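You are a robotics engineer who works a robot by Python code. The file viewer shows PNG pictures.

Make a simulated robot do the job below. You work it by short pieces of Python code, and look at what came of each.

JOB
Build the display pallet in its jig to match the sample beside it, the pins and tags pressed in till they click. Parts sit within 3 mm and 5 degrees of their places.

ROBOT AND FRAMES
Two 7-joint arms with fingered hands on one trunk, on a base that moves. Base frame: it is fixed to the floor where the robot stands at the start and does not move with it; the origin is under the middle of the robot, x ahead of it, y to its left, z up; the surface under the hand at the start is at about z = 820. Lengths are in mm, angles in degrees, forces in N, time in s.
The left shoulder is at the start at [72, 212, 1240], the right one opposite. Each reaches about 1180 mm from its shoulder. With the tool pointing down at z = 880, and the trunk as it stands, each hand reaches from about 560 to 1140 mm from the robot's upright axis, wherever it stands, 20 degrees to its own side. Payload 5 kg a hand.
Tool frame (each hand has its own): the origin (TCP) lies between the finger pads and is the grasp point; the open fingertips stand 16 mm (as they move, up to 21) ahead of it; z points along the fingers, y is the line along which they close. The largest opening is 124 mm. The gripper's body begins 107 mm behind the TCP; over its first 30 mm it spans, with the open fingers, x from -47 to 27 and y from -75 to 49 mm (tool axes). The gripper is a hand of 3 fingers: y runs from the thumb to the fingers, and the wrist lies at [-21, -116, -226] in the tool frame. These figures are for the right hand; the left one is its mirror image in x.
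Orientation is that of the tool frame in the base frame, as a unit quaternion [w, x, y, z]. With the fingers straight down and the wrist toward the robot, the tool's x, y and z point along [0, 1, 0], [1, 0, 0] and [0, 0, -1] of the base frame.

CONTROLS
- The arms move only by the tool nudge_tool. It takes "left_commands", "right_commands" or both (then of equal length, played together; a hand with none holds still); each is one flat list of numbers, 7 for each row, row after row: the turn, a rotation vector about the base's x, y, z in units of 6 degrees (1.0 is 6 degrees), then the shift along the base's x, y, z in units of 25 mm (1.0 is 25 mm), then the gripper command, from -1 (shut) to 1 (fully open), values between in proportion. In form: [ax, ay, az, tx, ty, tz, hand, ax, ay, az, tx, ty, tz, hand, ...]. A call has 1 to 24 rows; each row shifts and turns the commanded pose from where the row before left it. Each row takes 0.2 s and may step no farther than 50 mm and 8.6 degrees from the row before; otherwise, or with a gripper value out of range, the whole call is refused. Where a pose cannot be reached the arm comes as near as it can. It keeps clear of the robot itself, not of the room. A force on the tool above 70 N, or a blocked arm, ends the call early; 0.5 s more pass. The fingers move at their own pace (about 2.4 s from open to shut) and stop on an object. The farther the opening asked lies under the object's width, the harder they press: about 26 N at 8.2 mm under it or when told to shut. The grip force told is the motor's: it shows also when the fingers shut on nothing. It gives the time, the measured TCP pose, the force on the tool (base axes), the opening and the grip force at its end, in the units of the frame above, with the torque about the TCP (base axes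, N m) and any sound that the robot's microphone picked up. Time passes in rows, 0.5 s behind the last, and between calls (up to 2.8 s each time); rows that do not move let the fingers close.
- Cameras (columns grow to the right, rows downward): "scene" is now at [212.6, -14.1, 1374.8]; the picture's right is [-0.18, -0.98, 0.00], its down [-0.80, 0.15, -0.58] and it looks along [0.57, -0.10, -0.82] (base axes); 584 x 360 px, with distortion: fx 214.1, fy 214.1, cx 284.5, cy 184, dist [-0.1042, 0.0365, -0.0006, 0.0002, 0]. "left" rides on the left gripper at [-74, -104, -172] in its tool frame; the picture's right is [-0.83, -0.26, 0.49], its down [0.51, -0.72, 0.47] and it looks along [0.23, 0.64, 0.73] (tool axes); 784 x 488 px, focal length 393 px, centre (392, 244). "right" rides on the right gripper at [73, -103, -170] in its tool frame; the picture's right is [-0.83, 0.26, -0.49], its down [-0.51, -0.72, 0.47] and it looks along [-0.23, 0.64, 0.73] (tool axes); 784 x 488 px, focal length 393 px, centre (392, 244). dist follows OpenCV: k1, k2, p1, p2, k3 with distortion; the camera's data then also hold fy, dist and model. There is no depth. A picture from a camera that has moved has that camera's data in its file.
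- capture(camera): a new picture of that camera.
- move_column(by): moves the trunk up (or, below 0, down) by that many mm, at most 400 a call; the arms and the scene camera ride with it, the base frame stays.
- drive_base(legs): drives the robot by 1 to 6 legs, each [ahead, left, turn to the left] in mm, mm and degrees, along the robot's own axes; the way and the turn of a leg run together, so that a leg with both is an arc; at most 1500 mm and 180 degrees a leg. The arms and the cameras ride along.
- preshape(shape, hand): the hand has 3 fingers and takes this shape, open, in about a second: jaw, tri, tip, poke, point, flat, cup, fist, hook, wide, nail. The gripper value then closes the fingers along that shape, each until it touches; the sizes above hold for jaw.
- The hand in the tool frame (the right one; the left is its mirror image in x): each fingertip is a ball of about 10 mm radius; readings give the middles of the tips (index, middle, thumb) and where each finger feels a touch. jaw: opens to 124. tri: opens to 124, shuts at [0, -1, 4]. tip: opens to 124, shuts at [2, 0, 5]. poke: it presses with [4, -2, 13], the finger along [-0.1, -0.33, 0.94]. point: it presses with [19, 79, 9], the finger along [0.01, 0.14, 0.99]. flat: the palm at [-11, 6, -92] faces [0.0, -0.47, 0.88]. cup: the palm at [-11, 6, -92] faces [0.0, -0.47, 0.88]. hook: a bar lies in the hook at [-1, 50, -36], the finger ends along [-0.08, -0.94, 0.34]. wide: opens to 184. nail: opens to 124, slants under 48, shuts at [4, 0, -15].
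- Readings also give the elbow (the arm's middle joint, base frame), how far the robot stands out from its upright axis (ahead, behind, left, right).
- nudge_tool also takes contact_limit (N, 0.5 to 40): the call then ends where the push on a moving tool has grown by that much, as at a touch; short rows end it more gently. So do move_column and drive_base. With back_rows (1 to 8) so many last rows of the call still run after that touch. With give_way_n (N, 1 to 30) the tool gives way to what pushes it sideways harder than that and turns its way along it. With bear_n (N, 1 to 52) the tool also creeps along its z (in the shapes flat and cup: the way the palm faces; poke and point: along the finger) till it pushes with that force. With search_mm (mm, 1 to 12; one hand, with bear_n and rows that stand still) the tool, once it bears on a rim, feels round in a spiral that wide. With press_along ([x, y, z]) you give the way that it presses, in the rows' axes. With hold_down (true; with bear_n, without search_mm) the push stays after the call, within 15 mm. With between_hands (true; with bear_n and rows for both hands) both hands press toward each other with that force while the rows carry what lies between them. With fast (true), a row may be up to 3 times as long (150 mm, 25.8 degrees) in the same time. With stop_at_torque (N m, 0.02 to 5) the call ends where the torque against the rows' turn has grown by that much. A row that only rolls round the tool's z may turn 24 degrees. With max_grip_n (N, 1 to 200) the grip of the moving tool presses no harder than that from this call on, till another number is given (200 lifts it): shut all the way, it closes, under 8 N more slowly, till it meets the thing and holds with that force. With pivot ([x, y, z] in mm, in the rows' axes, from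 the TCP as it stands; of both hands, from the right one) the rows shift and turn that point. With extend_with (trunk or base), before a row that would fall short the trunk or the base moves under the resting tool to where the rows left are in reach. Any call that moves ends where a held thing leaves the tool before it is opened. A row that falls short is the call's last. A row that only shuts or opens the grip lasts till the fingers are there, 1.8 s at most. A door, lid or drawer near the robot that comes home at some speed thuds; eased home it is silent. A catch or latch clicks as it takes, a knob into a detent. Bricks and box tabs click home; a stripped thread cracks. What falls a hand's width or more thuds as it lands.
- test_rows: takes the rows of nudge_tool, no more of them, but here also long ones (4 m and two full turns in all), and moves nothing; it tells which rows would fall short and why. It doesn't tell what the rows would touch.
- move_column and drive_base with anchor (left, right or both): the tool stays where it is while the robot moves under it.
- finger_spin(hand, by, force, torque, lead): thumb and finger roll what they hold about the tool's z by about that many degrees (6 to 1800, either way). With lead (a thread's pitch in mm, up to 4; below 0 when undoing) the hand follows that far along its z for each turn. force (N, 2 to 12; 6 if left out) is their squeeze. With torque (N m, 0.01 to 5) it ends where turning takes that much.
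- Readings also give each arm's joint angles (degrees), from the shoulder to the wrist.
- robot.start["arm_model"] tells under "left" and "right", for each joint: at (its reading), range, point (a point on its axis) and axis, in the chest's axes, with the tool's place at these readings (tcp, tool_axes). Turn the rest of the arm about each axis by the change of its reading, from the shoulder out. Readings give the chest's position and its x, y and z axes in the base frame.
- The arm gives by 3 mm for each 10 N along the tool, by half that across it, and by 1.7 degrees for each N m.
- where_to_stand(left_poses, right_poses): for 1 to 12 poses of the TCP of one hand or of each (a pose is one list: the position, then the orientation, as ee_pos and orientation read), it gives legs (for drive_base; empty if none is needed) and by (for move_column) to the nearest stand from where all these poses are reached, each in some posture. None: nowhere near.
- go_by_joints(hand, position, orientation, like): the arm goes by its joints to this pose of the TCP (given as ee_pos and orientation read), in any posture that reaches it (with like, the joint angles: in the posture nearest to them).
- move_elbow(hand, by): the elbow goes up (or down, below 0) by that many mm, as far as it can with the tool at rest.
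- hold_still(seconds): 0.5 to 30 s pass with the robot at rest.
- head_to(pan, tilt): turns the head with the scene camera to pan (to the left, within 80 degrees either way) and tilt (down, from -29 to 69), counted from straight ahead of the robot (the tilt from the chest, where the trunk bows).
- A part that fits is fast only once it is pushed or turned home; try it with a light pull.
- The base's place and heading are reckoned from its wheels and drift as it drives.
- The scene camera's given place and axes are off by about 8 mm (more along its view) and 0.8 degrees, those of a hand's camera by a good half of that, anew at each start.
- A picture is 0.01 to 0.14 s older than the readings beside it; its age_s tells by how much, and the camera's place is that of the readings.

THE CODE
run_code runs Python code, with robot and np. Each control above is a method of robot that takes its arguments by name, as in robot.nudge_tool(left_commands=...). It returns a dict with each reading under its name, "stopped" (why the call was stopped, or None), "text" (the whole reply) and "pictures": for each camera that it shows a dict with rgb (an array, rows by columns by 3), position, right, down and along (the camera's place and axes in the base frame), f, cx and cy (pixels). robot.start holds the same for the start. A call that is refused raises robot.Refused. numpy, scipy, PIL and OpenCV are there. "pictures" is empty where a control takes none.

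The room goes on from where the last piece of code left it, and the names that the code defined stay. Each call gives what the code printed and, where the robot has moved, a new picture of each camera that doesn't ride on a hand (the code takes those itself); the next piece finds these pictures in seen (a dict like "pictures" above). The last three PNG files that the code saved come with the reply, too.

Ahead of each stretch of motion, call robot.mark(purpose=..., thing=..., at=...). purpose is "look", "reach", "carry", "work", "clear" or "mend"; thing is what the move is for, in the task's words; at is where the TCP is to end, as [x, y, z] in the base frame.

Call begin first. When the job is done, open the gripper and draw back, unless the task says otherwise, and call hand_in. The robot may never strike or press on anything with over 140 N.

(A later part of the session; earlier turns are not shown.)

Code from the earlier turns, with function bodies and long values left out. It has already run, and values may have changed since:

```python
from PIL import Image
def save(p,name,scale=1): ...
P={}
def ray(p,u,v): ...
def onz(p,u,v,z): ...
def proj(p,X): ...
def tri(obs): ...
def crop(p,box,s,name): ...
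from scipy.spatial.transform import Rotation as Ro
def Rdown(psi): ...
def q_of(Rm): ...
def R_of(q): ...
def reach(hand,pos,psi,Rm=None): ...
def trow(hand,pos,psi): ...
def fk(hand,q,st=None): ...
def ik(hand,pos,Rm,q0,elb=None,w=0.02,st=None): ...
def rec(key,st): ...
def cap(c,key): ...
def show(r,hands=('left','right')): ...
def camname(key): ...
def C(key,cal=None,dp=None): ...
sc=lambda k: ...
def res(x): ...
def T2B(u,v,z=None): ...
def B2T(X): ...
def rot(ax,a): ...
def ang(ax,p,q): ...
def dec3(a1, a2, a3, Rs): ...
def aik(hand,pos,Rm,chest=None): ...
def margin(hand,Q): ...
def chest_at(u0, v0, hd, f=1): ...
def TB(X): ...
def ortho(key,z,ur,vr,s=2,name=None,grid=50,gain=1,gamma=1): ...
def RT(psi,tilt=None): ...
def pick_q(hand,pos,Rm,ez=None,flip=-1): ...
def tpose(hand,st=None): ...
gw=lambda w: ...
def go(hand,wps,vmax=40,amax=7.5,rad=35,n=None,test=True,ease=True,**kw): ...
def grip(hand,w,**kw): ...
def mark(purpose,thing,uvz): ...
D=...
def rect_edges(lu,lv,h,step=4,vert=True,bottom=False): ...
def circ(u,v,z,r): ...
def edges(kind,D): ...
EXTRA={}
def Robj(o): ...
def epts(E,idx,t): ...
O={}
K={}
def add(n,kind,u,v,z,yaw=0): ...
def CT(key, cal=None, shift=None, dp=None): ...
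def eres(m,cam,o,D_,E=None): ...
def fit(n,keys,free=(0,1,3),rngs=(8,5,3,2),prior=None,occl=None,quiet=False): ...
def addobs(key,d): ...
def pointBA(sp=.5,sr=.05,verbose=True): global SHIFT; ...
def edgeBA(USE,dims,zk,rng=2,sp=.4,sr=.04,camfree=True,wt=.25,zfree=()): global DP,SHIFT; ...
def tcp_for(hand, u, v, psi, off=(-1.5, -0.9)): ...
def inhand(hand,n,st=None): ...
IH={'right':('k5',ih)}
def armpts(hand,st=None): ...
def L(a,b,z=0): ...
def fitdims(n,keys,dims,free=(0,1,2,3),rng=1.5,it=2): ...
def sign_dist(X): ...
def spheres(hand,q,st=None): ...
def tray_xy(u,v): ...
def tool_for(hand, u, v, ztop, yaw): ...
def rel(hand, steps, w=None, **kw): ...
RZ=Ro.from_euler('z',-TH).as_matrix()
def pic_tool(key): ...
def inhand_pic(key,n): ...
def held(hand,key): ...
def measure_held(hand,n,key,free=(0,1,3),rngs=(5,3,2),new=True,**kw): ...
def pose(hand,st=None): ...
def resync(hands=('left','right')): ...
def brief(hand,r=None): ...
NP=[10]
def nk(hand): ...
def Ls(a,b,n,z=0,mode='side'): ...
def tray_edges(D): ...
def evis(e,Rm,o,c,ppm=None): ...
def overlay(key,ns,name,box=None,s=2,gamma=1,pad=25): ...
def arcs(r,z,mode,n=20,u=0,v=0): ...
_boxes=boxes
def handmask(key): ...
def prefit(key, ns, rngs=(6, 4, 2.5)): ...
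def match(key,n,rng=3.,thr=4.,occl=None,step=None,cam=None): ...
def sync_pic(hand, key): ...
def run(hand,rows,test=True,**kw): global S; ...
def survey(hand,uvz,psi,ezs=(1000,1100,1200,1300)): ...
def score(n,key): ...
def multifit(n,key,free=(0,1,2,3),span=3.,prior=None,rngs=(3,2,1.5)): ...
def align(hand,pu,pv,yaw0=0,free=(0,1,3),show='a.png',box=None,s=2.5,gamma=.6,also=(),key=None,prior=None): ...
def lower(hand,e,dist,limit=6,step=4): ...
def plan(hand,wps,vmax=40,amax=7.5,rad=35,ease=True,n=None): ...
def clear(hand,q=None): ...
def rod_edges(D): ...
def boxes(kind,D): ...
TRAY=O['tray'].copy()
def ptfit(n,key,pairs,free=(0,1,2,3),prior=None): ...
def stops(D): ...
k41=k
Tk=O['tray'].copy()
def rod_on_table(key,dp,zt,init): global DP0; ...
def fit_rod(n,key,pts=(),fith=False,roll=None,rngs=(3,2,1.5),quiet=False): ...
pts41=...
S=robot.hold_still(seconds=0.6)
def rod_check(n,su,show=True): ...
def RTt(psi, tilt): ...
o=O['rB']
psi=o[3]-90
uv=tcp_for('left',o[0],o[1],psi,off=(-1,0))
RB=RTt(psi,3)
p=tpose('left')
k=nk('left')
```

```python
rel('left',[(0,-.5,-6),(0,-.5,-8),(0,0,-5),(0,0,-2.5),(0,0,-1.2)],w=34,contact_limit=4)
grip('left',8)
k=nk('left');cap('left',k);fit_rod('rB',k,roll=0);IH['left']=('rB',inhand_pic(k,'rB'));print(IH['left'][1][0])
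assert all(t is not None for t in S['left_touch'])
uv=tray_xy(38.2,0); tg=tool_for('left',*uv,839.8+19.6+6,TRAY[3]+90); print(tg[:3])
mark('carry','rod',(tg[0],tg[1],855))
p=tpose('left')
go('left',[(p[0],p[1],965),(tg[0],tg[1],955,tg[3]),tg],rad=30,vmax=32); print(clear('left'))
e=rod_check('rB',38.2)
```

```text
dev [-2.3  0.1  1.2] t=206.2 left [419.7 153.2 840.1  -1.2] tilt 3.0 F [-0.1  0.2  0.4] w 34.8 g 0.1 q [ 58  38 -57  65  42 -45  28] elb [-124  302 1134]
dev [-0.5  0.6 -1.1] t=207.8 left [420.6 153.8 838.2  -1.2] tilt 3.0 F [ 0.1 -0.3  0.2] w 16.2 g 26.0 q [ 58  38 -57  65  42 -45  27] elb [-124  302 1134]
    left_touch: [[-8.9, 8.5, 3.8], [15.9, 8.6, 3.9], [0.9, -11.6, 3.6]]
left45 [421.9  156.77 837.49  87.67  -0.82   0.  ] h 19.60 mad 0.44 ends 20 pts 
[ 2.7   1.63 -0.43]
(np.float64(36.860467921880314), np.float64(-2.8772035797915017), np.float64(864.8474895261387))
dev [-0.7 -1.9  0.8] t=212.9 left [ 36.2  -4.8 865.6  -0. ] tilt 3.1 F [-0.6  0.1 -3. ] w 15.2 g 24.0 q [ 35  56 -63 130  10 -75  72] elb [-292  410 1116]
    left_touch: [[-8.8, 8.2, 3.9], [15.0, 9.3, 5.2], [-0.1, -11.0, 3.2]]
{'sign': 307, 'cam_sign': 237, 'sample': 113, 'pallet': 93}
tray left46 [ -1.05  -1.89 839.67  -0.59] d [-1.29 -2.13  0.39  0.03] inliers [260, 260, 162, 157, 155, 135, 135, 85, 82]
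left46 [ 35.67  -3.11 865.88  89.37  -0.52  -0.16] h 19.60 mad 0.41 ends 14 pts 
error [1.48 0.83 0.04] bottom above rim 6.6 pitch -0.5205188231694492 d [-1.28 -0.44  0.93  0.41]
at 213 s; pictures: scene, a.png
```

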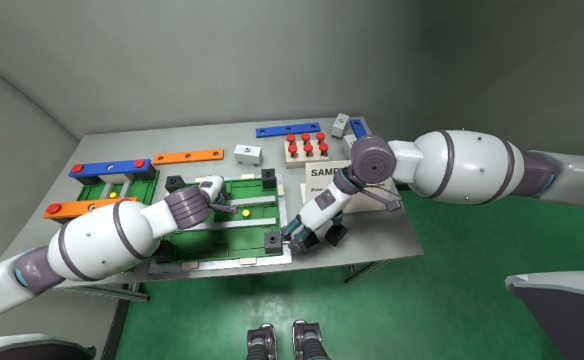

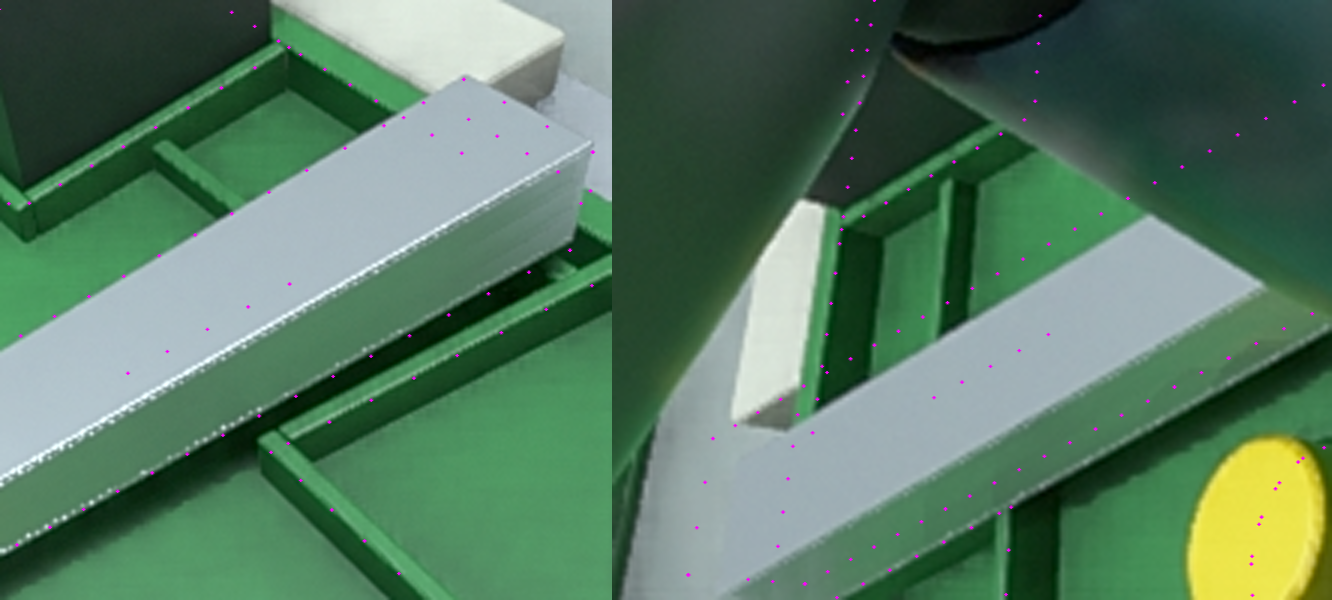

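```python
k='left%d'%NP[0];a=D['rl']/2
pts=[((-1,-1,0),(735,104.7)),((-1,1,0),(777.7,127.7)),((-1,1,1),(771,160)),((1,-1,0),(151.5,453)),((1,1,0),(146.5,487.5))]
O['rB'][4]=0
ptfit('rB',k,[((sa*a,sb*10,-19.6*sz),q) for (sa,sb,sz),q in pts],free=(0,1,2,3))
fit_rod('rB',k,pts,roll=0,rngs=(3,2,1.5));IH['left']=('rB',inhand_pic(k,'rB'));print(IH['left'][1][0])
n='rB';e=np.r_[tray_xy(38.2,0)-O[n][:2],O['tray'][3]+90-O[n][3]];print('error',e,'bottom above rim %.1f'%(O[n][2]-D['rhh']-O['tray'][2]),'pitch',O[n][4])
a_=overlay(k,[n,'tray'],None,s=3,box=(580,80,784,280),gamma=.8);b_=overlay(k,[n,'tray'],None,s=4,box=(120,338,300,488),gamma=.8);Image.fromarray(np.hstack([a_,b_])).save('a.png')
```

```text
rB points [ 35.54  -7.76 862.09  90.79   0.    -0.16] res 0.73
left46 [ 34.91  -5.6  863.18  90.36  -0.65   0.  ] h 19.60 mad 0.05 ends 17 pts [-0.26  1.23 -1.18  0.61 -1.44 -0.28  0.3   0.64 -0.06 -0.6 ]
[-0.23 -0.5   1.21]
error [ 2.24  3.32 -0.95] bottom above rim 3.9 pitch -0.6471826972672545
at 213 s; pictures: a.png
```

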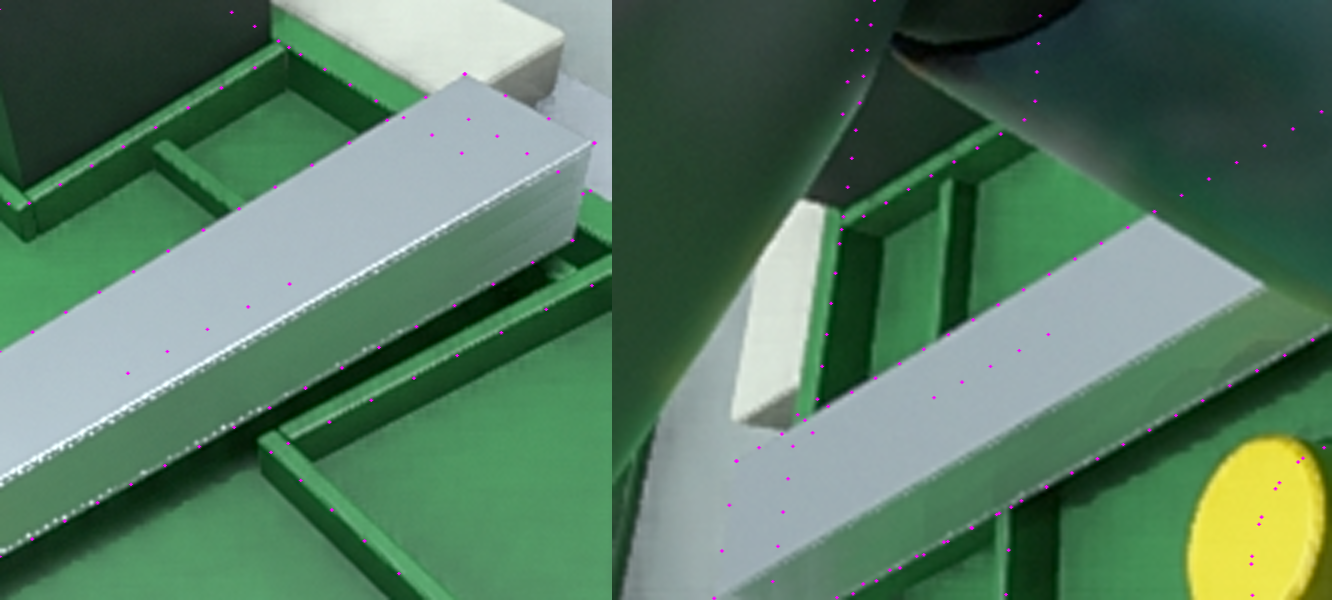

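```python
rel('left',[(1.2,1.7,0,-.5,.3,0),(1.05,1.6,-.5,-.45,.2,0),(0,0,-1.5)]+[(0,0,-2)]*8,contact_limit=6)
e=rod_check('rB',38.2)
```

```text
dev [-0.9 -1.3 13.8] t=217.2 left [ 38.   -1.5 860.9  -0.5] tilt 3.4 F [-0.1 -0.1 -0.5] w 15.4 g 24.8 q [ 35  56 -63 129  10 -74  71] elb [-292  410 1116]
    STOP stopped in row 7 (left hand): the force on the tool changed by as much as was asked; the c
    left_touch: [[-8.2, 9.4, 4.6], [15.6, 9.0, 4.4], [0.3, -11.5, 3.4]]
tray left47 [ -1.1   -0.4  839.69  -0.72] d [-1.34 -0.64  0.4  -0.1 ] inliers [263, 263, 187, 158, 155, 154, 150, 137, 99]
left47 [ 37.56  -0.84 859.25  90.54   0.58   0.02] h 19.60 mad 0.04 ends 20 pts 
error [-0.46 -0.03 -1.26] bottom above rim -0.0 pitch 0.5797916483500309 d [ 0.3  -0.54 -0.1   0.76]
at 218 s; pictures: scene, a.png
```

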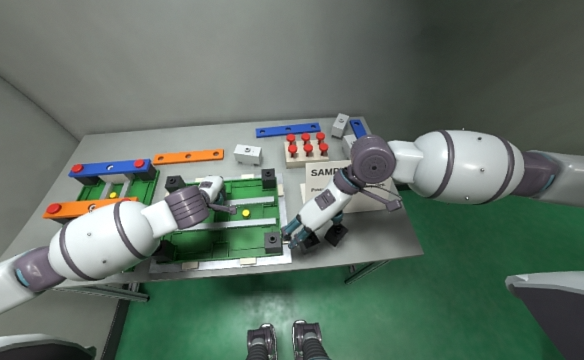

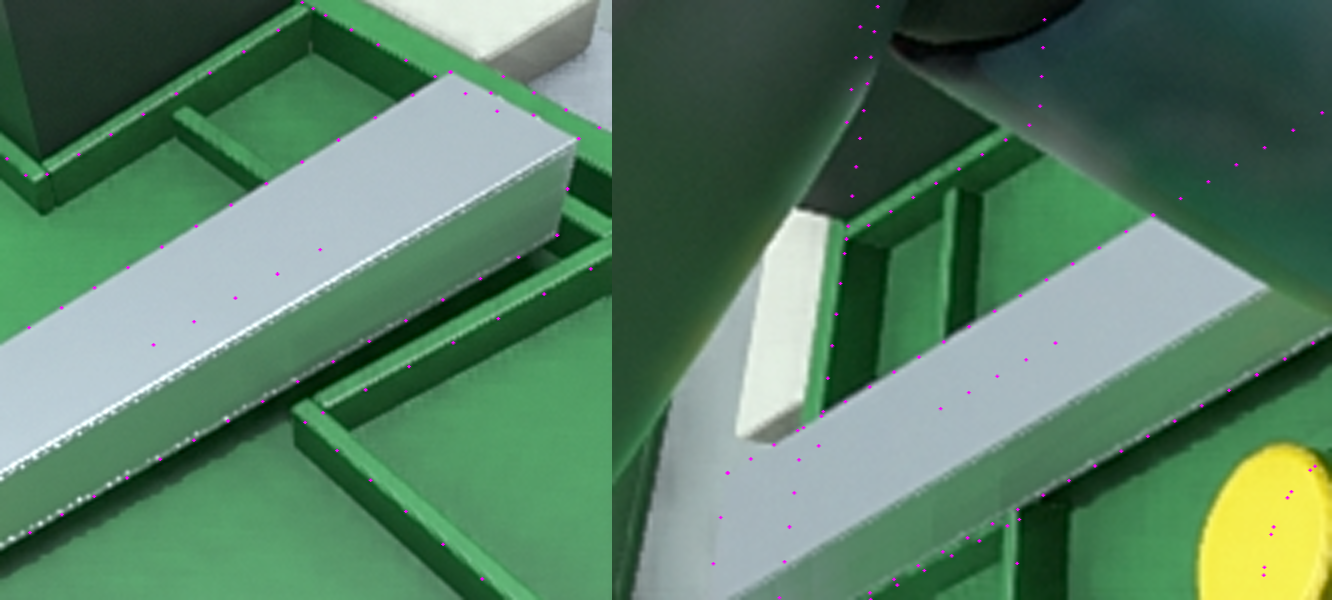

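```python
k='left%d'%NP[0];O['rB'][4]=0;O['rB'][2]=O['tray'][2]+19.6;fit('rB',k,free=(0,3),rngs=(3,2,1.5));IH['left']=('rB',inhand_pic(k,'rB'))
e=np.r_[tray_xy(38.2,0)-O['rB'][:2],O['tray'][3]+90-O['rB'][3]];print(e)
rel('left',[(0,0,2),(e[0],0,0,e[2]),(0,0,0)])
def rod_check2(n,su):
    k=nk('left');cap('left',k);held('left',k);O['tray']=TRAY+[-1,-1,.4,0,0,0];multifit('tray',k,prior=[.1,.1,1,3],span=2);o=O[n].copy();fit(n,k,free=(0,1,3),rngs=(3,2,1.5),prior=[.02,.5,.02])
    e=np.r_[tray_xy(su,0)-O[n][:2],O['tray'][3]+90-O[n][3]];print('error',e,'bottom above rim %.1f'%(O[n][2]-D['rhh']-O['tray'][2]),'pitch',O[n][4])
    a_=overlay(k,[n,'tray'],None,s=3,box=(580,80,784,280),gamma=.8);b_=overlay(k,[n,'tray'],None,s=4,box=(120,338,300,488),gamma=.8);Image.fromarray(np.hstack([a_,b_])).save('a.png')
    return e
e=rod_check2('rB',38.2)
```

```text
rB ['left47'] [ 37.54  -0.84 859.29  90.16   0.     0.02] d [-0.02 -0.38] n 233 mad 0.18
[-0.45 -0.03 -0.88]
dev [ 0.2  1.  -0.9] t=220.5 left [ 37.7  -0.5 862.   -1.5] tilt 3.3 F [ 0.4 -0.2 -2. ] w 15.3 g 23.6 q [ 35  56 -63 129  10 -73  71] elb [-291  413 1118]
    left_touch: [[-8.0, 9.5, 4.2], [15.7, 9.3, 4.0], [-0.4, -11.2, 3.2]]
tray left48 [ -0.16  -0.16 839.23  -0.83] d [ 0.6   0.6  -0.45 -0.21] inliers [256, 256, 256, 256, 256, 256, 155, 142, 142]
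rB ['left48'] [ 37.61  -1.   860.51  88.64  -0.01   0.05] d [-0.09 -0.41 -0.43] n 236 mad 0.33
error [0.43 0.3  0.53] bottom above rim 1.7 pitch -0.0067425734673153695
at 221 s; pictures: scene, a.png
```

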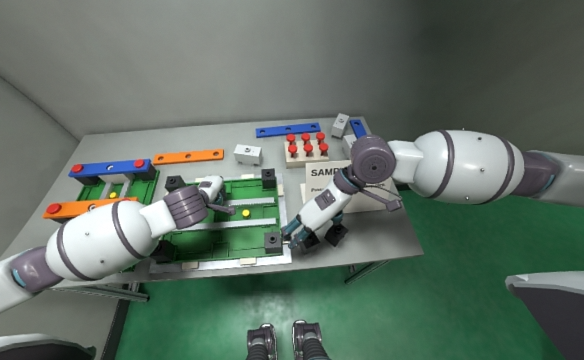

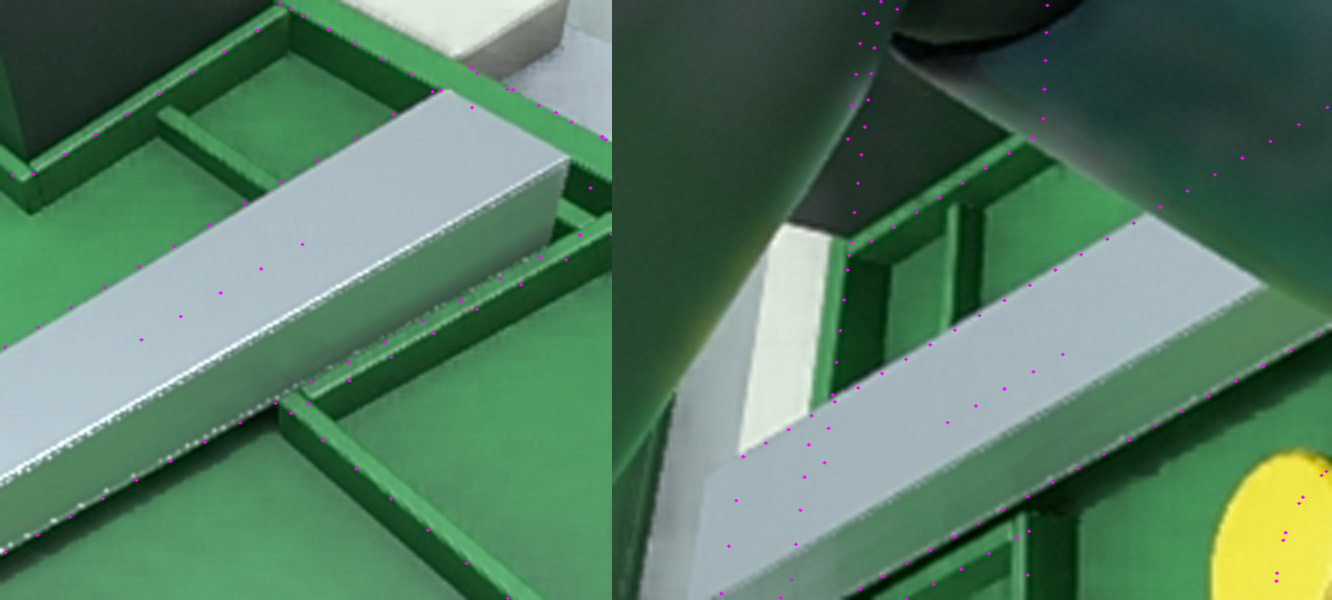

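```python
k='left%d'%NP[0];pts=[((-1,-1,0),(727.7,109.7)),((-1,1,0),(769.7,132.7)),((1,-1,0),(143.5,457.5))]
o1=O['rB'].copy()
for pt in(0,.5,1,1.5,2):
    O['rB']=o1.copy();O['rB'][4]=pt;ptfit('rB',k,[((sa*a,sb*10,-19.6*sz),q) for (sa,sb,sz),q in pts],free=(0,1,2,3));fit('rB',k,free=(0,1,2,3),rngs=(3,2,1.5))
    print('   pitch',pt,'err',tray_xy(38.2,0)-O['rB'][:2],O['tray'][3]+90-O['rB'][3],'bottom',O['rB'][2]-19.6-O['tray'][2],inhand_pic(k,'rB')[0])
print(S['left_torque'])
```

```text
rB points [ 36.19   4.74 862.55  88.59   0.     0.05] res 0.49
rB ['left48'] [ 36.11   4.5  862.72  88.42   0.     0.05] d [-0.08 -0.24  0.17 -0.16] n 227 mad 0.13
   pitch 0 err [ 1.92 -5.21] 0.748709834058559 bottom 3.889517593058258 [ 4.33 -1.83 -0.92]
rB points [ 36.59   3.21 861.86  88.92   0.5    0.05] res 0.31
rB ['left48'] [ 38.51   1.12 859.19  88.86   0.5    0.05] d [ 1.93 -2.1  -2.66 -0.06] n 242 mad 0.22
   pitch 0.5 err [-0.48 -1.82] 0.30842310584839083 bottom 0.36146442223662234 [0.94 0.48 2.67]
rB points [ 36.98   1.67 861.18  89.26   1.     0.05] res 0.15
rB ['left48'] [ 38.08   0.45 859.83  89.2    1.     0.05] d [ 1.1  -1.22 -1.35 -0.06] n 243 mad 0.16
   pitch 1 err [-0.04 -1.16] -0.024902392592977662 bottom 0.9945132684919145 [0.27 0.09 2.  ]
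rB points [ 37.35   0.12 860.51  89.6    1.5    0.05] res 0.39
rB ['left48'] [ 37.67  -0.2  860.48  89.51   1.5    0.05] d [ 0.32 -0.32 -0.03 -0.08] n 250 mad 0.08
   pitch 1.5 err [ 0.37 -0.51] -0.34000881758670687 bottom 1.6452379454407264 [-0.38 -0.26  1.32]
rB points [ 37.71  -1.44 859.86  89.93   2.     0.05] res 0.63
rB ['left48'] [ 37.92  -1.69 860.05  89.84   2.     0.05] d [ 0.21 -0.25  0.19 -0.1 ] n 252 mad 0.11
   pitch 2 err [0.12 0.98] -0.6630034809616348 bottom 1.2165196669845955 [-1.87  0.01  1.73]
[0.01, -0.02, -0.02]
at 221 s; pictures: none, as the robot has not moved
```

```python
O['rB']=np.array([37.7,-.1,860.4,89.45,1.4,0]);IH['left']=('rB',inhand_pic(k,'rB'))
rel('left',[(.35,0,-.5,-.2)]+[(0,0,-2)]*8,contact_limit=6)
def rod_check3(n,su):
    k=nk('left');cap('left',k);held('left',k);O['tray']=TRAY+[-1,-1,.4,0,0,0];multifit('tray',k,prior=[.1,.1,1,3],span=2);o=O[n].copy();best=None
    for dp_ in(-1.5,-.75,0,.75):
        O[n]=o+[0,0,0,0,dp_,0];fit(n,k,free=(0,3,4),rngs=(4,3,1.5),quiet=True,prior=[.02,.02,.3]);s_=score(n,k)
        if best is None or s_>best[0]:best=(s_,O[n].copy())
    O[n]=best[1];e=np.r_[tray_xy(su,0)-O[n][:2],O['tray'][3]+90-O[n][3]];print('error',e,'bottom above rim %.1f'%(O[n][2]-D['rhh']-O['tray'][2]),'pitch',O[n][4],best[0])
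    a_=overlay(k,[n,'tray'],None,s=3,box=(580,80,784,280),gamma=.8);b_=overlay(k,[n,'tray'],None,s=4,box=(120,338,300,488),gamma=.8);Image.fromarray(np.hstack([a_,b_])).save('a.png')
    return e
e=rod_check3('rB',38.2)
```

```text
dev [-0.5  2.   7.3] t=225.1 left [ 37.4   0.9 853.4  -1.4] tilt 3.4 F [-0.6  0.2 -2.1] w 15.4 g 23.5 q [ 34  56 -63 128   9 -72  71] elb [-293  409 1116]
    STOP stopped in row 9 (left hand): the force on the tool changed by as much as was asked; the c
    left_touch: [[-8.8, 9.1, 4.0], [15.2, 8.7, 4.1], [-0.9, -11.5, 3.2]]
tray left49 [  0.27  -0.53 840.42  -0.61] d [1.03 0.22 0.73 0.01] inliers [271, 271, 271, 271, 156, 156, 156, 144, 144]
error [ 0.11 -1.32 -0.02] bottom above rim -8.5 pitch 0.726350477158408 206
at 225 s; pictures: scene, a.png
```

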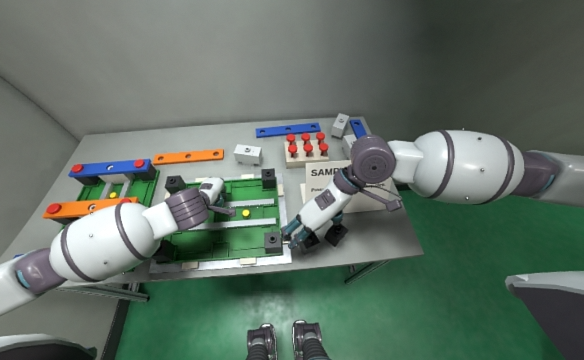

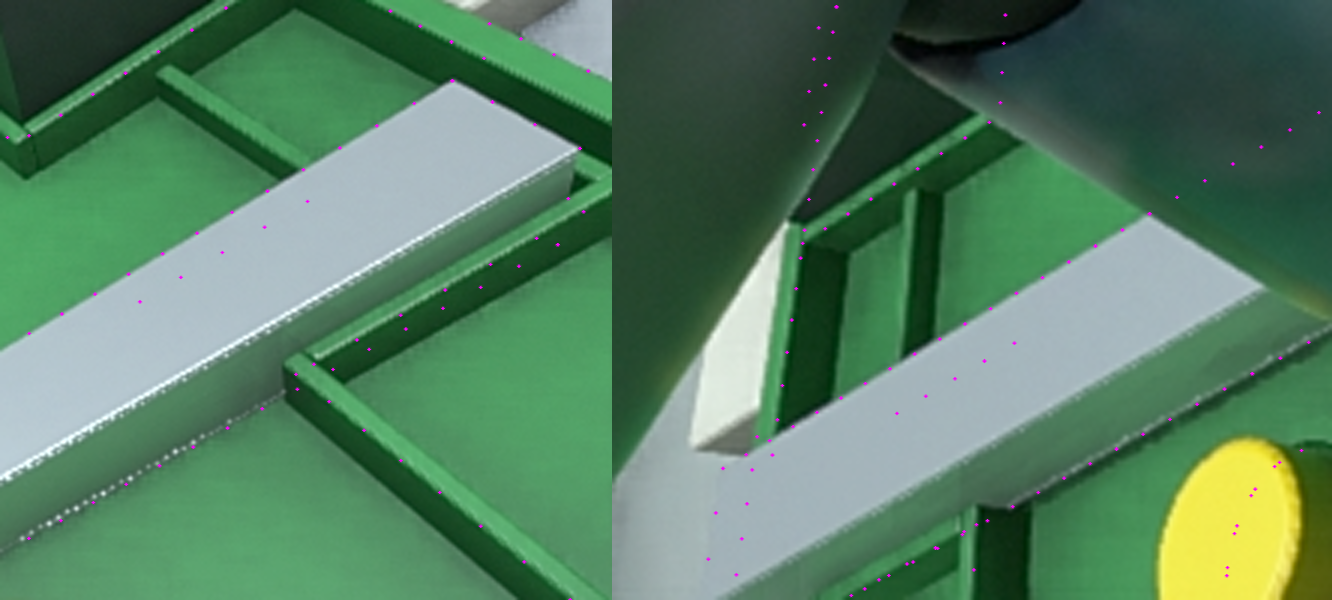

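```python
D.update(hw=46.)
def w_edges(D):
    a,b,hw,h=D['wl']/2,D['a']/2,D['hw'],D['h'];E=rect_edges(D['wl'],D['a'],hw);A=np.array
    for s in(1,-1):
        E.append(Ls((s*a,-b),(s*a,b),(s,0),-hw,'bot'));E.append(Ls((-b,s*b),(b,s*b),(0,s),-h,'bot'))
        for t in(1,-1): E.append(Ls((t*b,s*b),(t*a,s*b),(0,s),-hw,'bot'));E.append(('l',A([t*b,s*b,-hw]),A([t*b,s*b,-h]),A([0,s,0.]),A([0,s,0.])))
    return E+circ(0,0,D['hb']-1,5.5)+circ(0,0,D['hb'],D['rb'])
EXTRA['W']=w_edges
def boxes(kind,D):
    if kind=='R': return [(D['rl'],D['rw'],0,D['rhh'])]
    if kind=='W': return [(D['wl'],D['a'],0,D['hw']),(17,17,-D['hb'],0),(D['a']-1,D['a']-1,0,D['h'])]
    return _boxes({'T':'t','P':'p','K':'k'}.get(kind,kind),D)
for n in['w1','w2','w3']:K[n]='W'
o=O['w1'].copy();fitdims('w1',['left0','left2','right0','right2'],['hw'],free=(0,1,3),rng=2.5,it=3);print(o)
mark('clear','rod',(38,0,940))
grip('left',28)
O['tray']=TRAY.copy();O['rB']=np.r_[tray_xy(38.2,0),851,TRAY[3]+90,0,0]
o=O['w1'];psi=o[3]-90;uv=tcp_for('left',o[0],o[1],psi,off=(-1.5,-1))
mark('reach','white block',(*uv,868))
p=tpose('left')
go('left',[(p[0],p[1],950,None,34),(*uv,960,psi,76),(*uv,868,psi,76)],rad=35,vmax=30); print(clear('left'))
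grip('left',36)
k=nk('left');cap('left',k);dp=prefit(k,['b1','p1','p4','p2','p5'],rngs=(6,4,2)); sh=CT(k,dp=dp)['position']-CT(k)['position']
multifit('w1',k,free=(0,1,2,3),prior=[.02,.02,.5,.02]);IH['left']=('w1',inhand_pic(k,'w1'));print(IH['left'][1][0]); overlay(k,['w1'],'a.png',s=2.5,gamma=.9);
```

```text
w1 [252.48 -97.89 886.69  74.19   0.     0.  ] {'hw': 48.64} mad 0.29 453
[252.37 -97.9  886.69  74.17   0.     0.  ]
dev [ 0.7 -1.1 -1. ] t=227.0 left [ 38.1  -0.2 852.4  -1.5] tilt 3.3 F [-0.2 -0.   0.3] w 29.0 g 0.1 q [ 34  56 -63 128   9 -72  71] elb [-293  409 1116]
dev [ 2.  -1.6 -1.3] t=230.7 left [ 255.  -101.2  866.7  -16.3] tilt 0.3 F [ 0.2 -0.   0. ] w 75.1 g 0.1 q [ 53  36 -63  97  32 -63  42] elb [-142  284 1100]
{'sign': 219, 'cam_sign': 141, 'sample': 116, 'pallet': 95}
dev [ 1.1 -1.2 -1.2] t=232.3 left [ 254.9 -101.4  866.3  -16.3] tilt 0.3 F [ 0.  -0.1  0.2] w 40.3 g 19.5 q [ 53  36 -63  97  31 -63  42] elb [-142  284 1100]
    left_touch: [[-8.2, 22.4, 5.2], [16.2, 22.4, 4.8], [-0.2, -24.3, 4.1]]
left50 dp [-1.01 -0.66 -1.18 -0.24  0.07 -0.12] shift [0.05 0.22 1.67] mad 0.14
w1 left50 [254.28 -98.86 885.96  74.06] d [ 1.8  -0.97 -0.73 -0.13] inliers [145, 106, 83, 75, 55, 43, 39, 37, 33]
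[  1.65  -1.53 -21.18]
at 233 s; pictures: scene, a.png
```

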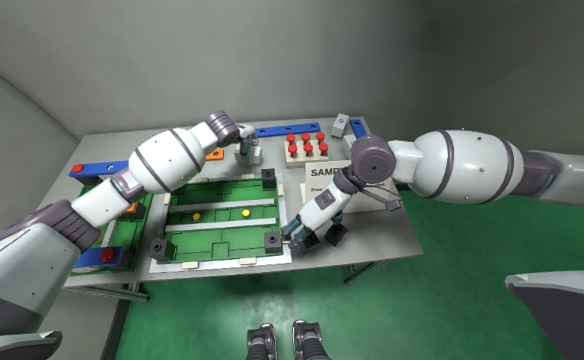

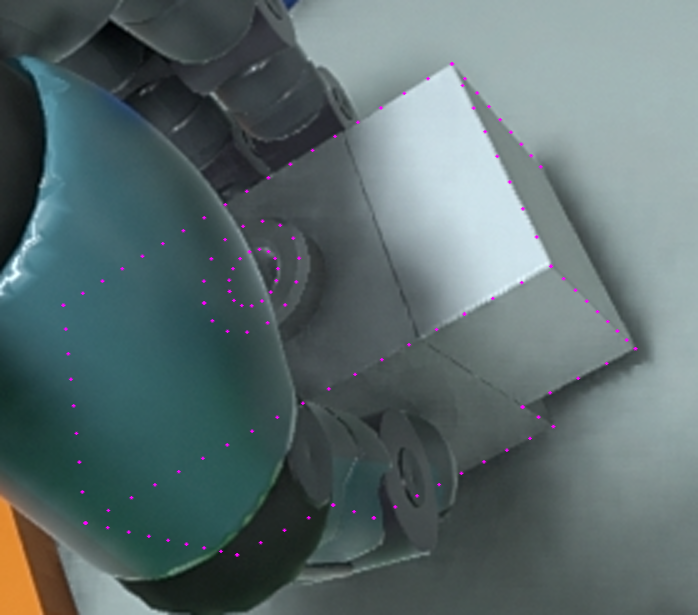

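```python
D.update(rw=20.7,rhh=18.)
for n in('rA','rB'):O[n][2]=849.3
uv=tray_xy(0,170)+[.5,1]; tg=tool_for('left',*uv,839.3+67+5,TRAY[3]); print(tg[:3])
mark('carry','white block',(tg[0],tg[1],878))
p=tpose('left')
go('left',[(p[0],p[1],975),(tg[0],tg[1],970,tg[3]),tg],rad=35); print(clear('left'))
e=align('left',0,170,box=(330,190,620,470))
```

```text
(np.float64(0.9683150851739906), np.float64(169.79645430031238), np.float64(890.1139491732841))
dev [-1.8  2.   0.3] t=236.5 left [ -0.8 171.8 890.4 -90.8] tilt 0.3 F [-0.2  0.  -1.3] w 40.4 g 16.2 q [ 44  76 -60 110 108 -55 -74] elb [-343  491 1269]
    left_touch: [[-7.7, 22.1, 4.8], [14.8, 22.4, 5.2], [0.3, -26.0, 3.7]]
{'sign': 539, 'cam_sign': 570, 'sample': 134, 'pallet': 149}
w1 ['left51'] [  2.17 173.43 911.59   0.09  -0.11  -0.18] d [-0.22  0.61  0.6 ] n 151 mad 0.20
tray left51 [ -0.15  -0.17 839.26  -0.73] d [-0.39 -0.41 -0.03 -0.12] inliers [291, 291, 274, 274, 255, 255, 197, 194, 169]
left51 error to correct (du,dv,dyaw) [-0.14 -3.61 -0.83] top above rim 72.3
at 237 s; pictures: scene, a.png
```

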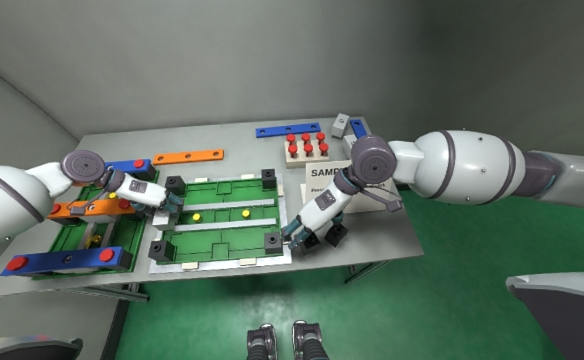

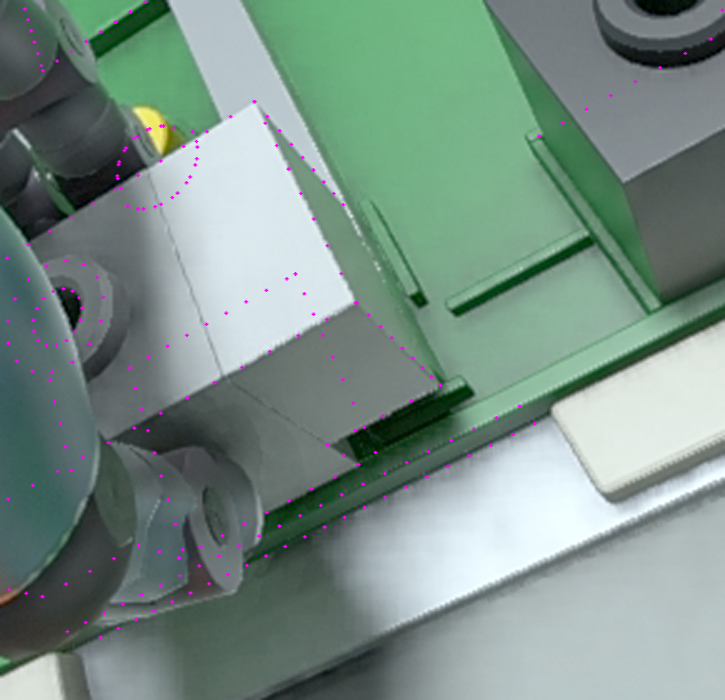

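```python
def lower(hand,e,dist,limit=6,step=4):
    st=[(e[0]*.6,e[1]*.6,-.5,e[2]*.6),(e[0]*.4,e[1]*.4,-1,e[2]*.4),(0,0,-2)]; left=dist-3.5
    while left>0:
        d=step if left>9 else 2.5; st.append((0,0,-d)); left-=d
    return rel(hand,st,contact_limit=limit)
lower('left',[-.14,-3.6,-.7],19)
e=align('left',0,170,box=(330,190,620,470),s=2)
```

```text
dev [ 0.3 -0.5  8.9] t=240.9 left [  0.6 166.4 880.1 -91.6] tilt 0.4 F [0.6 0.9 0.5] w 40.3 g 13.3 q [ 43  75 -61 109 107 -55 -75] elb [-337  487 1256]
    STOP stopped in row 8 (left hand): the force on the tool changed by as much as was asked; the c
    left_touch: [[-8.8, 21.8, 5.2], [14.7, 21.8, 5.3], [-1.0, -26.4, 3.7]]
w1 ['left52'] [  2.84 170.27 899.21  -0.83   0.    -0.05] d [-0.36  0.22 -0.22] n 149 mad 0.21
tray left52 [  0.48   0.37 839.23  -0.62] d [ 0.24  0.13 -0.05 -0.01] inliers [304, 304, 239, 238, 211, 198, 173, 134, 123]
left52 error to correct (du,dv,dyaw) [-0.51  0.09  0.2 ] top above rim 60.0
at 241 s; pictures: scene, a.png
```

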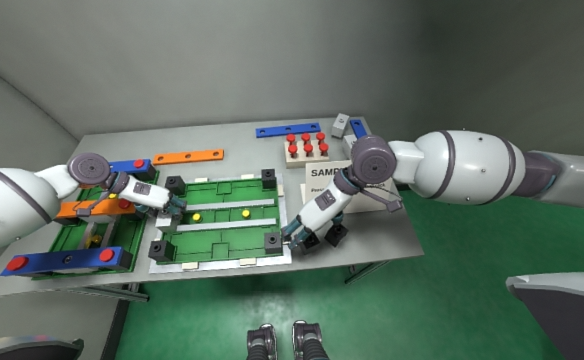

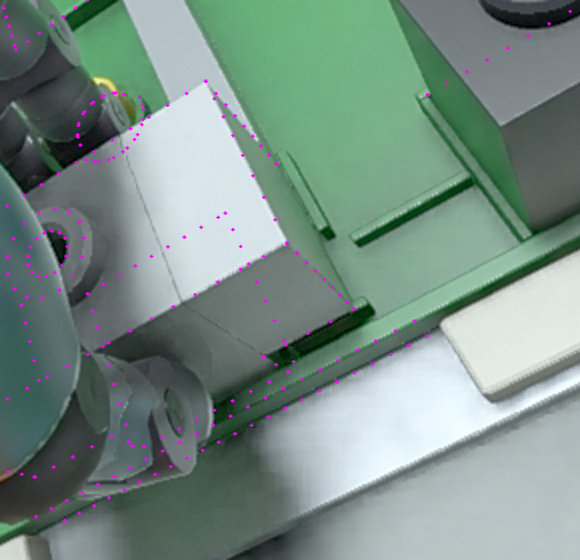

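```python
O['tray']=TRAY.copy();O['w1']=np.r_[tray_xy(0,170),898.4,TRAY[3],0,0]
mark('clear','white block',(298,165,960))
grip('left',68)
p=tpose('left')
go('left',[(p[0],p[1],970),(298,165,960,0,76)],rad=40); print(clear('left'))
klor=nk('left');cap('left',klor)
o=O['k3'];psi=o[3]+90;uv=tcp_for('right',o[0],o[1],psi)
mark('reach','black block',(*uv,868))
run('right',[[0,0,0,0,0,-.4,gw(76)]]*2+[[0,0,0,0,0,-.3,gw(76)]]*2) if False else None
go('right',[(*uv,925,psi,72),(*uv,868,psi,72)],vmax=12,rad=5)
grip('right',36)
k=nk('right');cap('right',k);multifit('k3',k,free=(0,1,2,3),prior=[.02,.02,.5,.02]);IH['right']=('k3',inhand_pic(k,'k3'));print(IH['right'][1][0]); overlay(k,['k3'],'a.png',s=2,gamma=.6);
```

```text
dev [ 0.1 -0.  -0.1] t=242.9 left [  0.7 166.3 880.  -91.6] tilt 0.3 F [-0.  -0.1  0. ] w 66.9 g 0.0 q [ 43  75 -61 109 107 -55 -75] elb [-337  487 1256]
dev [-0.6  1.  -1. ] t=246.9 left [297.4 166.  959.    0.1] tilt 0.4 F [0.4 0.3 0.3] w 77.9 g 0.0 q [ 58  55 -56  96  45 -60  40] elb [-202  409 1195]
{'sign': 472, 'cam_sign': 399, 'sample': 193, 'pallet': 200}
dev [0.7 0.9 0.6] t=249.4 right [-127.2 -278.6  868.6  108.7] tilt 0.2 F [-0.1 -0.2 -0.1] w 72.6 g 0.1 q [ 58  59 -86 128  82 -52 -49] elb [-233 -780 1197]
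dev [0.4 0.5 0.6] t=250.9 right [-127.2 -278.7  868.8  108.7] tilt 0.2 F [0.2 0.1 0.2] w 40.4 g 21.8 q [ 58  59 -86 128  82 -52 -49] elb [-233 -780 1197]
    right_touch: [[7.5, 22.1, 5.9], [-15.8, 21.6, 5.3], [0.4, -27.3, 2.5]]
k3 right54 [-126.79 -279.22  889.43   18.46] d [-0.64  0.7   2.71 -0.29] inliers [130, 127, 74, 57, 41, 40, 37, 21, 18]
[ -0.95  -2.12 -21.14]
at 251 s; pictures: scene, a.png
```

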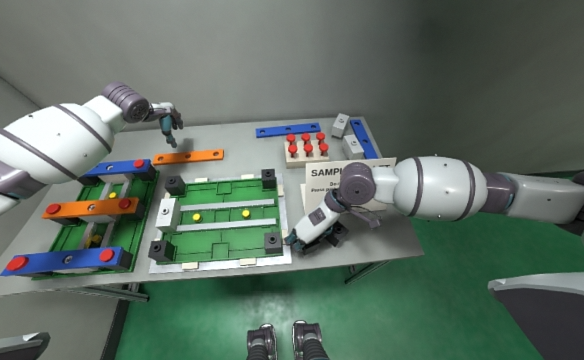

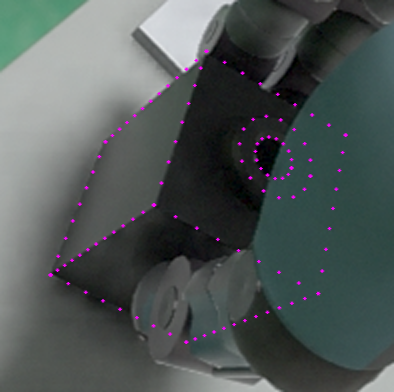

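```python
O['k3'][2]=887.2;measure_held('right','k3',k,new=False)
uv=tray_xy(-120,0); tg=tool_for('right',*uv,839.3+67+5,TRAY[3]); print(tg[:3])
mark('carry','black block',(tg[0],tg[1],880))
p=tpose('right')
go('right',[(p[0],p[1],985),(tg[0],tg[1],980,tg[3]),tg],rad=35); print(clear('right'))
e=align('right',-120,0)
```

```text
k3 ['right54'] [-126.5  -277.89  887.2    18.62    0.      0.  ] d [0.29 1.34 0.16] n 134 mad 0.37
 in hand [ -1.65  -0.95 -18.9 ] rot [180.     0.18   0.14]
(np.float64(-121.32949532742089), np.float64(2.5533165747210624), np.float64(892.3943869932078))
dev [-0.5  0.9 -0.3] t=254.0 right [-121.9    3.4  892.1   89.6] tilt 0.3 F [-0.5 -0.8 -1.2] w 41.0 g 16.4 q [ 60  24 -88 122  49 -60   6] elb [ -97 -557 1089]
    right_touch: [[8.8, 22.4, 5.3], [-14.9, 21.9, 4.4], [-0.5, -26.0, 3.5]]
{'sign': 115, 'cam_sign': 310, 'sample': 383, 'pallet': 119}
k3 ['right55'] [-120.62    2.48  911.4    -0.24   -0.16    0.01] d [-0.34 -0.28  0.21] n 137 mad 0.24
tray right55 [  1.59   0.22 839.37  -0.54] d [ 1.35 -0.02  0.09  0.08] inliers [151, 151, 151, 151, 103, 103, 89, 89, 48]
right55 error to correct (du,dv,dyaw) [ 2.22 -1.13 -0.29] top above rim 72.0
at 254 s; pictures: scene, a.png
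```

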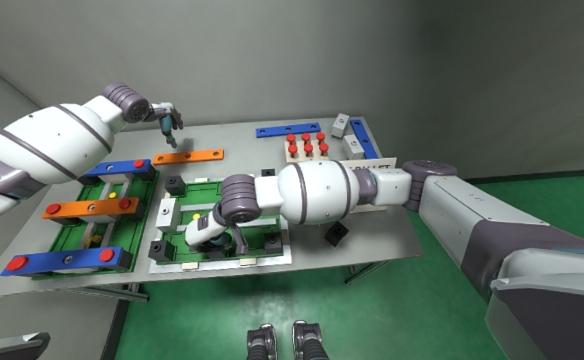

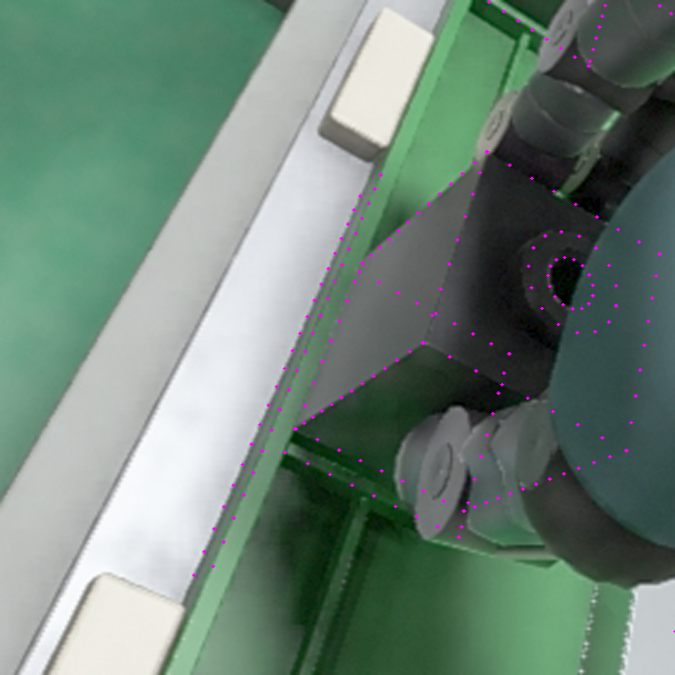

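```python
lower('right',[2.1,-1.0,-.25],19)
e=align('right',-120,0,s=1.5)
```

```text
dev [-0.   1.4  7.2] t=256.1 right [-119.4    3.3  880.5   89.1] tilt 0.3 F [ 0.4 -0.6  1.4] w 41.8 g 18.5 q [ 59  24 -88 121  48 -59   5] elb [ -99 -556 1087]
    STOP stopped in row 8 (right hand): the force on the tool changed by as much as was asked; the 
    right_touch: [[8.8, 22.9, 4.9], [-16.4, 21.1, 5.3], [1.0, -25.9, 3.0]]
k3 ['right56'] [-120.83    1.69  899.84   -1.66   -0.18   -0.05] d [-0.43 -0.39 -0.94] n 136 mad 0.23
tray right56 [ -0.44   0.64 840.05  -0.55] d [-0.68  0.4   0.76  0.06] inliers [150, 150, 121, 121, 111, 97, 96, 91, 68]
right56 error to correct (du,dv,dyaw) [0.39 0.11 1.11] top above rim 59.8
at 256 s; pictures: scene, a.png
```

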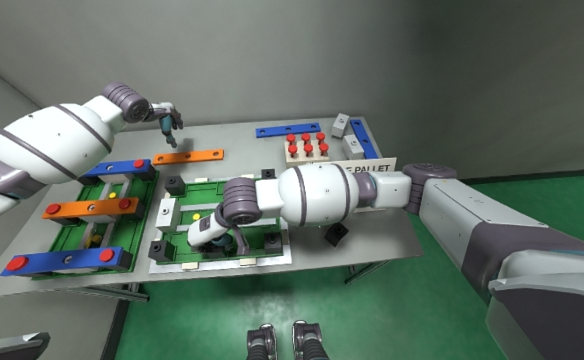

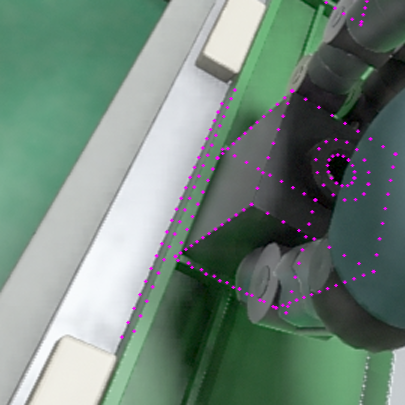

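```python
O['tray']=TRAY.copy();O['k3']=np.r_[tray_xy(-120,0),898.4,-.6,0,0]
mark('clear','black block',(-120,3,960))
grip('right',68)
o=O['k4'];psi=o[3]+90;uv=tcp_for('right',o[0],o[1],psi)
mark('reach','black block',(*uv,868))
p=tpose('right')
go('right',[(p[0],p[1],975),(*uv,965,psi,74),(*uv,868,psi,74)],rad=35); print(clear('right'))
grip('right',36)
k=nk('right');cap('right',k);O['k4'][2]=887.2;multifit('k4',k,free=(0,1,3));IH['right']=('k4',inhand_pic(k,'k4'));print(IH['right'][1][0]); overlay(k,['k4'],'a.png',s=2,gamma=.6);
survey('right',(118,0,880),90,(1050,1100,1150,1200))
```

```text
dev [ 0.2 -2.  -0.7] t=257.5 right [-119.2    1.3  879.8   89.1] tilt 0.3 F [-0.5  0.1  0.6] w 67.3 g 0.1 q [ 59  24 -88 121  48 -59   5] elb [-103 -555 1085]
dev [-1.  -0.5 -1.1] t=260.9 right [-112.2 -372.9  866.9  129. ] tilt 0.3 F [ 0.5 -0.1  0.4] w 73.6 g 0.1 q [ 61  63 -86 122  98 -65 -82] elb [-251 -802 1227]
{'sign': 83, 'cam_sign': 155, 'sample': 692, 'pallet': 249}
dev [-0.8 -0.4 -0.9] t=262.4 right [-112.3 -373.   866.7  129. ] tilt 0.3 F [-0.2 -0.   0.3] w 41.8 g 22.8 q [ 61  63 -86 122  98 -64 -82] elb [-251 -801 1227]
    right_touch: [[8.5, 23.0, 5.1], [-14.8, 22.4, 4.9], [0.0, -24.1, 2.9]]
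k4 right57 [-109.05 -371.64  887.2    37.82] d [ 0.37  0.51 -1.04] inliers [124, 124, 124, 83, 57, 46, 25, 23, 15]
[ -2.99  -0.55 -20.41]
   right [118   0 880] elb [-106. -480. 1048.] [ 53.  14. -61.  90.  64. -69. -32.] {'sign': 8, 'cam_sign': 172, 'sample': 381, 'pallet': 89}
   right [118   0 880] elb [ -73. -505. 1095.] [ 60.  18. -72.  90.  71. -61. -29.] {'sign': 23, 'cam_sign': 172, 'sample': 381, 'pallet': 109}
   right [118   0 880] elb [ -42. -518. 1148.] [ 69.  19. -83.  90.  77. -52. -26.] {'sign': 46, 'cam_sign': 172, 'sample': 381, 'pallet': 118}
   right [118   0 880] elb [ -16. -519. 1205.] [ 77.  19. -95.  90.  84. -44. -24.] {'sign': 70, 'cam_sign': 172, 'sample': 381, 'pallet': 118}
at 262 s; pictures: scene, a.png
```

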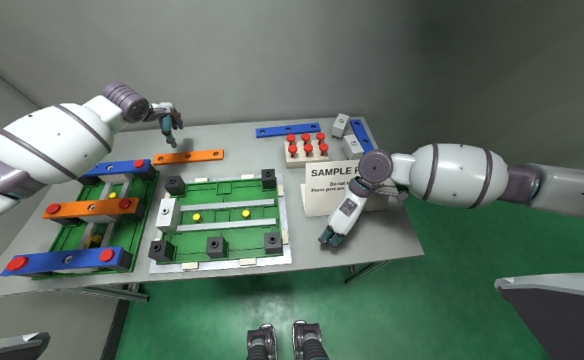

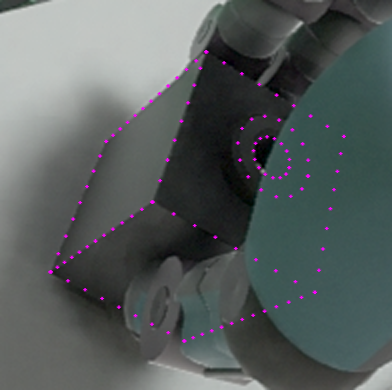

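```python
uv=tray_xy(120,0)+[1,0]; tg=tool_for('right',*uv,839.3+67+5,TRAY[3]); print(tg[:3])
mark('carry','black block',(tg[0],tg[1],880))
S=robot.move_elbow(hand='right',by=70); resync(); brief('right')
p=tpose('right')
go('right',[(p[0],p[1],985),(-70,-150,985,100),(tg[0],tg[1],980,tg[3]),tg],rad=[35,70,35]); print(clear('right'))
e=align('right',120,0)
```

```text
(np.float64(118.15071546855464), np.float64(-0.5409208373571139), np.float64(890.9061494759558))
t=264.1 right [-112.4 -373.1  866.7  129. ] tilt 0.3 F [-1.   0.1 -0.8] w 41.1 g 16.6 q [  83   62 -112  122  105  -54  -84] elb [-206 -796 1295]
    right_touch: [[9.2, 22.1, 5.9], [-15.2, 21.9, 4.6], [-0.2, -25.9, 4.0]]
dev [ 3.7 -0.4 -0.4] t=268.1 right [121.8  -1.  890.5  90.5] tilt 0.0 F [ 0.7  0.  -1.1] w 40.9 g 16.2 q [  85   19 -103   91   91  -38  -24] elb [   2 -514 1254]
    right_touch: [[9.1, 22.0, 4.4], [-16.5, 21.6, 4.9], [0.1, -26.5, 4.3]]
{'sign': 97, 'cam_sign': 174, 'sample': 387, 'pallet': 129}
k4 ['right58'] [123.6   -1.88 910.99  -0.8   -0.08  -0.11] d [ 0.03 -1.16 -0.16] n 129 mad 0.16
tray right58 [  0.81   0.51 839.2   -0.58] d [ 0.57  0.26 -0.08  0.04] inliers [219, 219, 134, 129, 124, 119, 115, 114, 86]
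right58 error to correct (du,dv,dyaw) [-2.79  1.18  0.22] top above rim 71.8
at 268 s; pictures: scene, a.png
```

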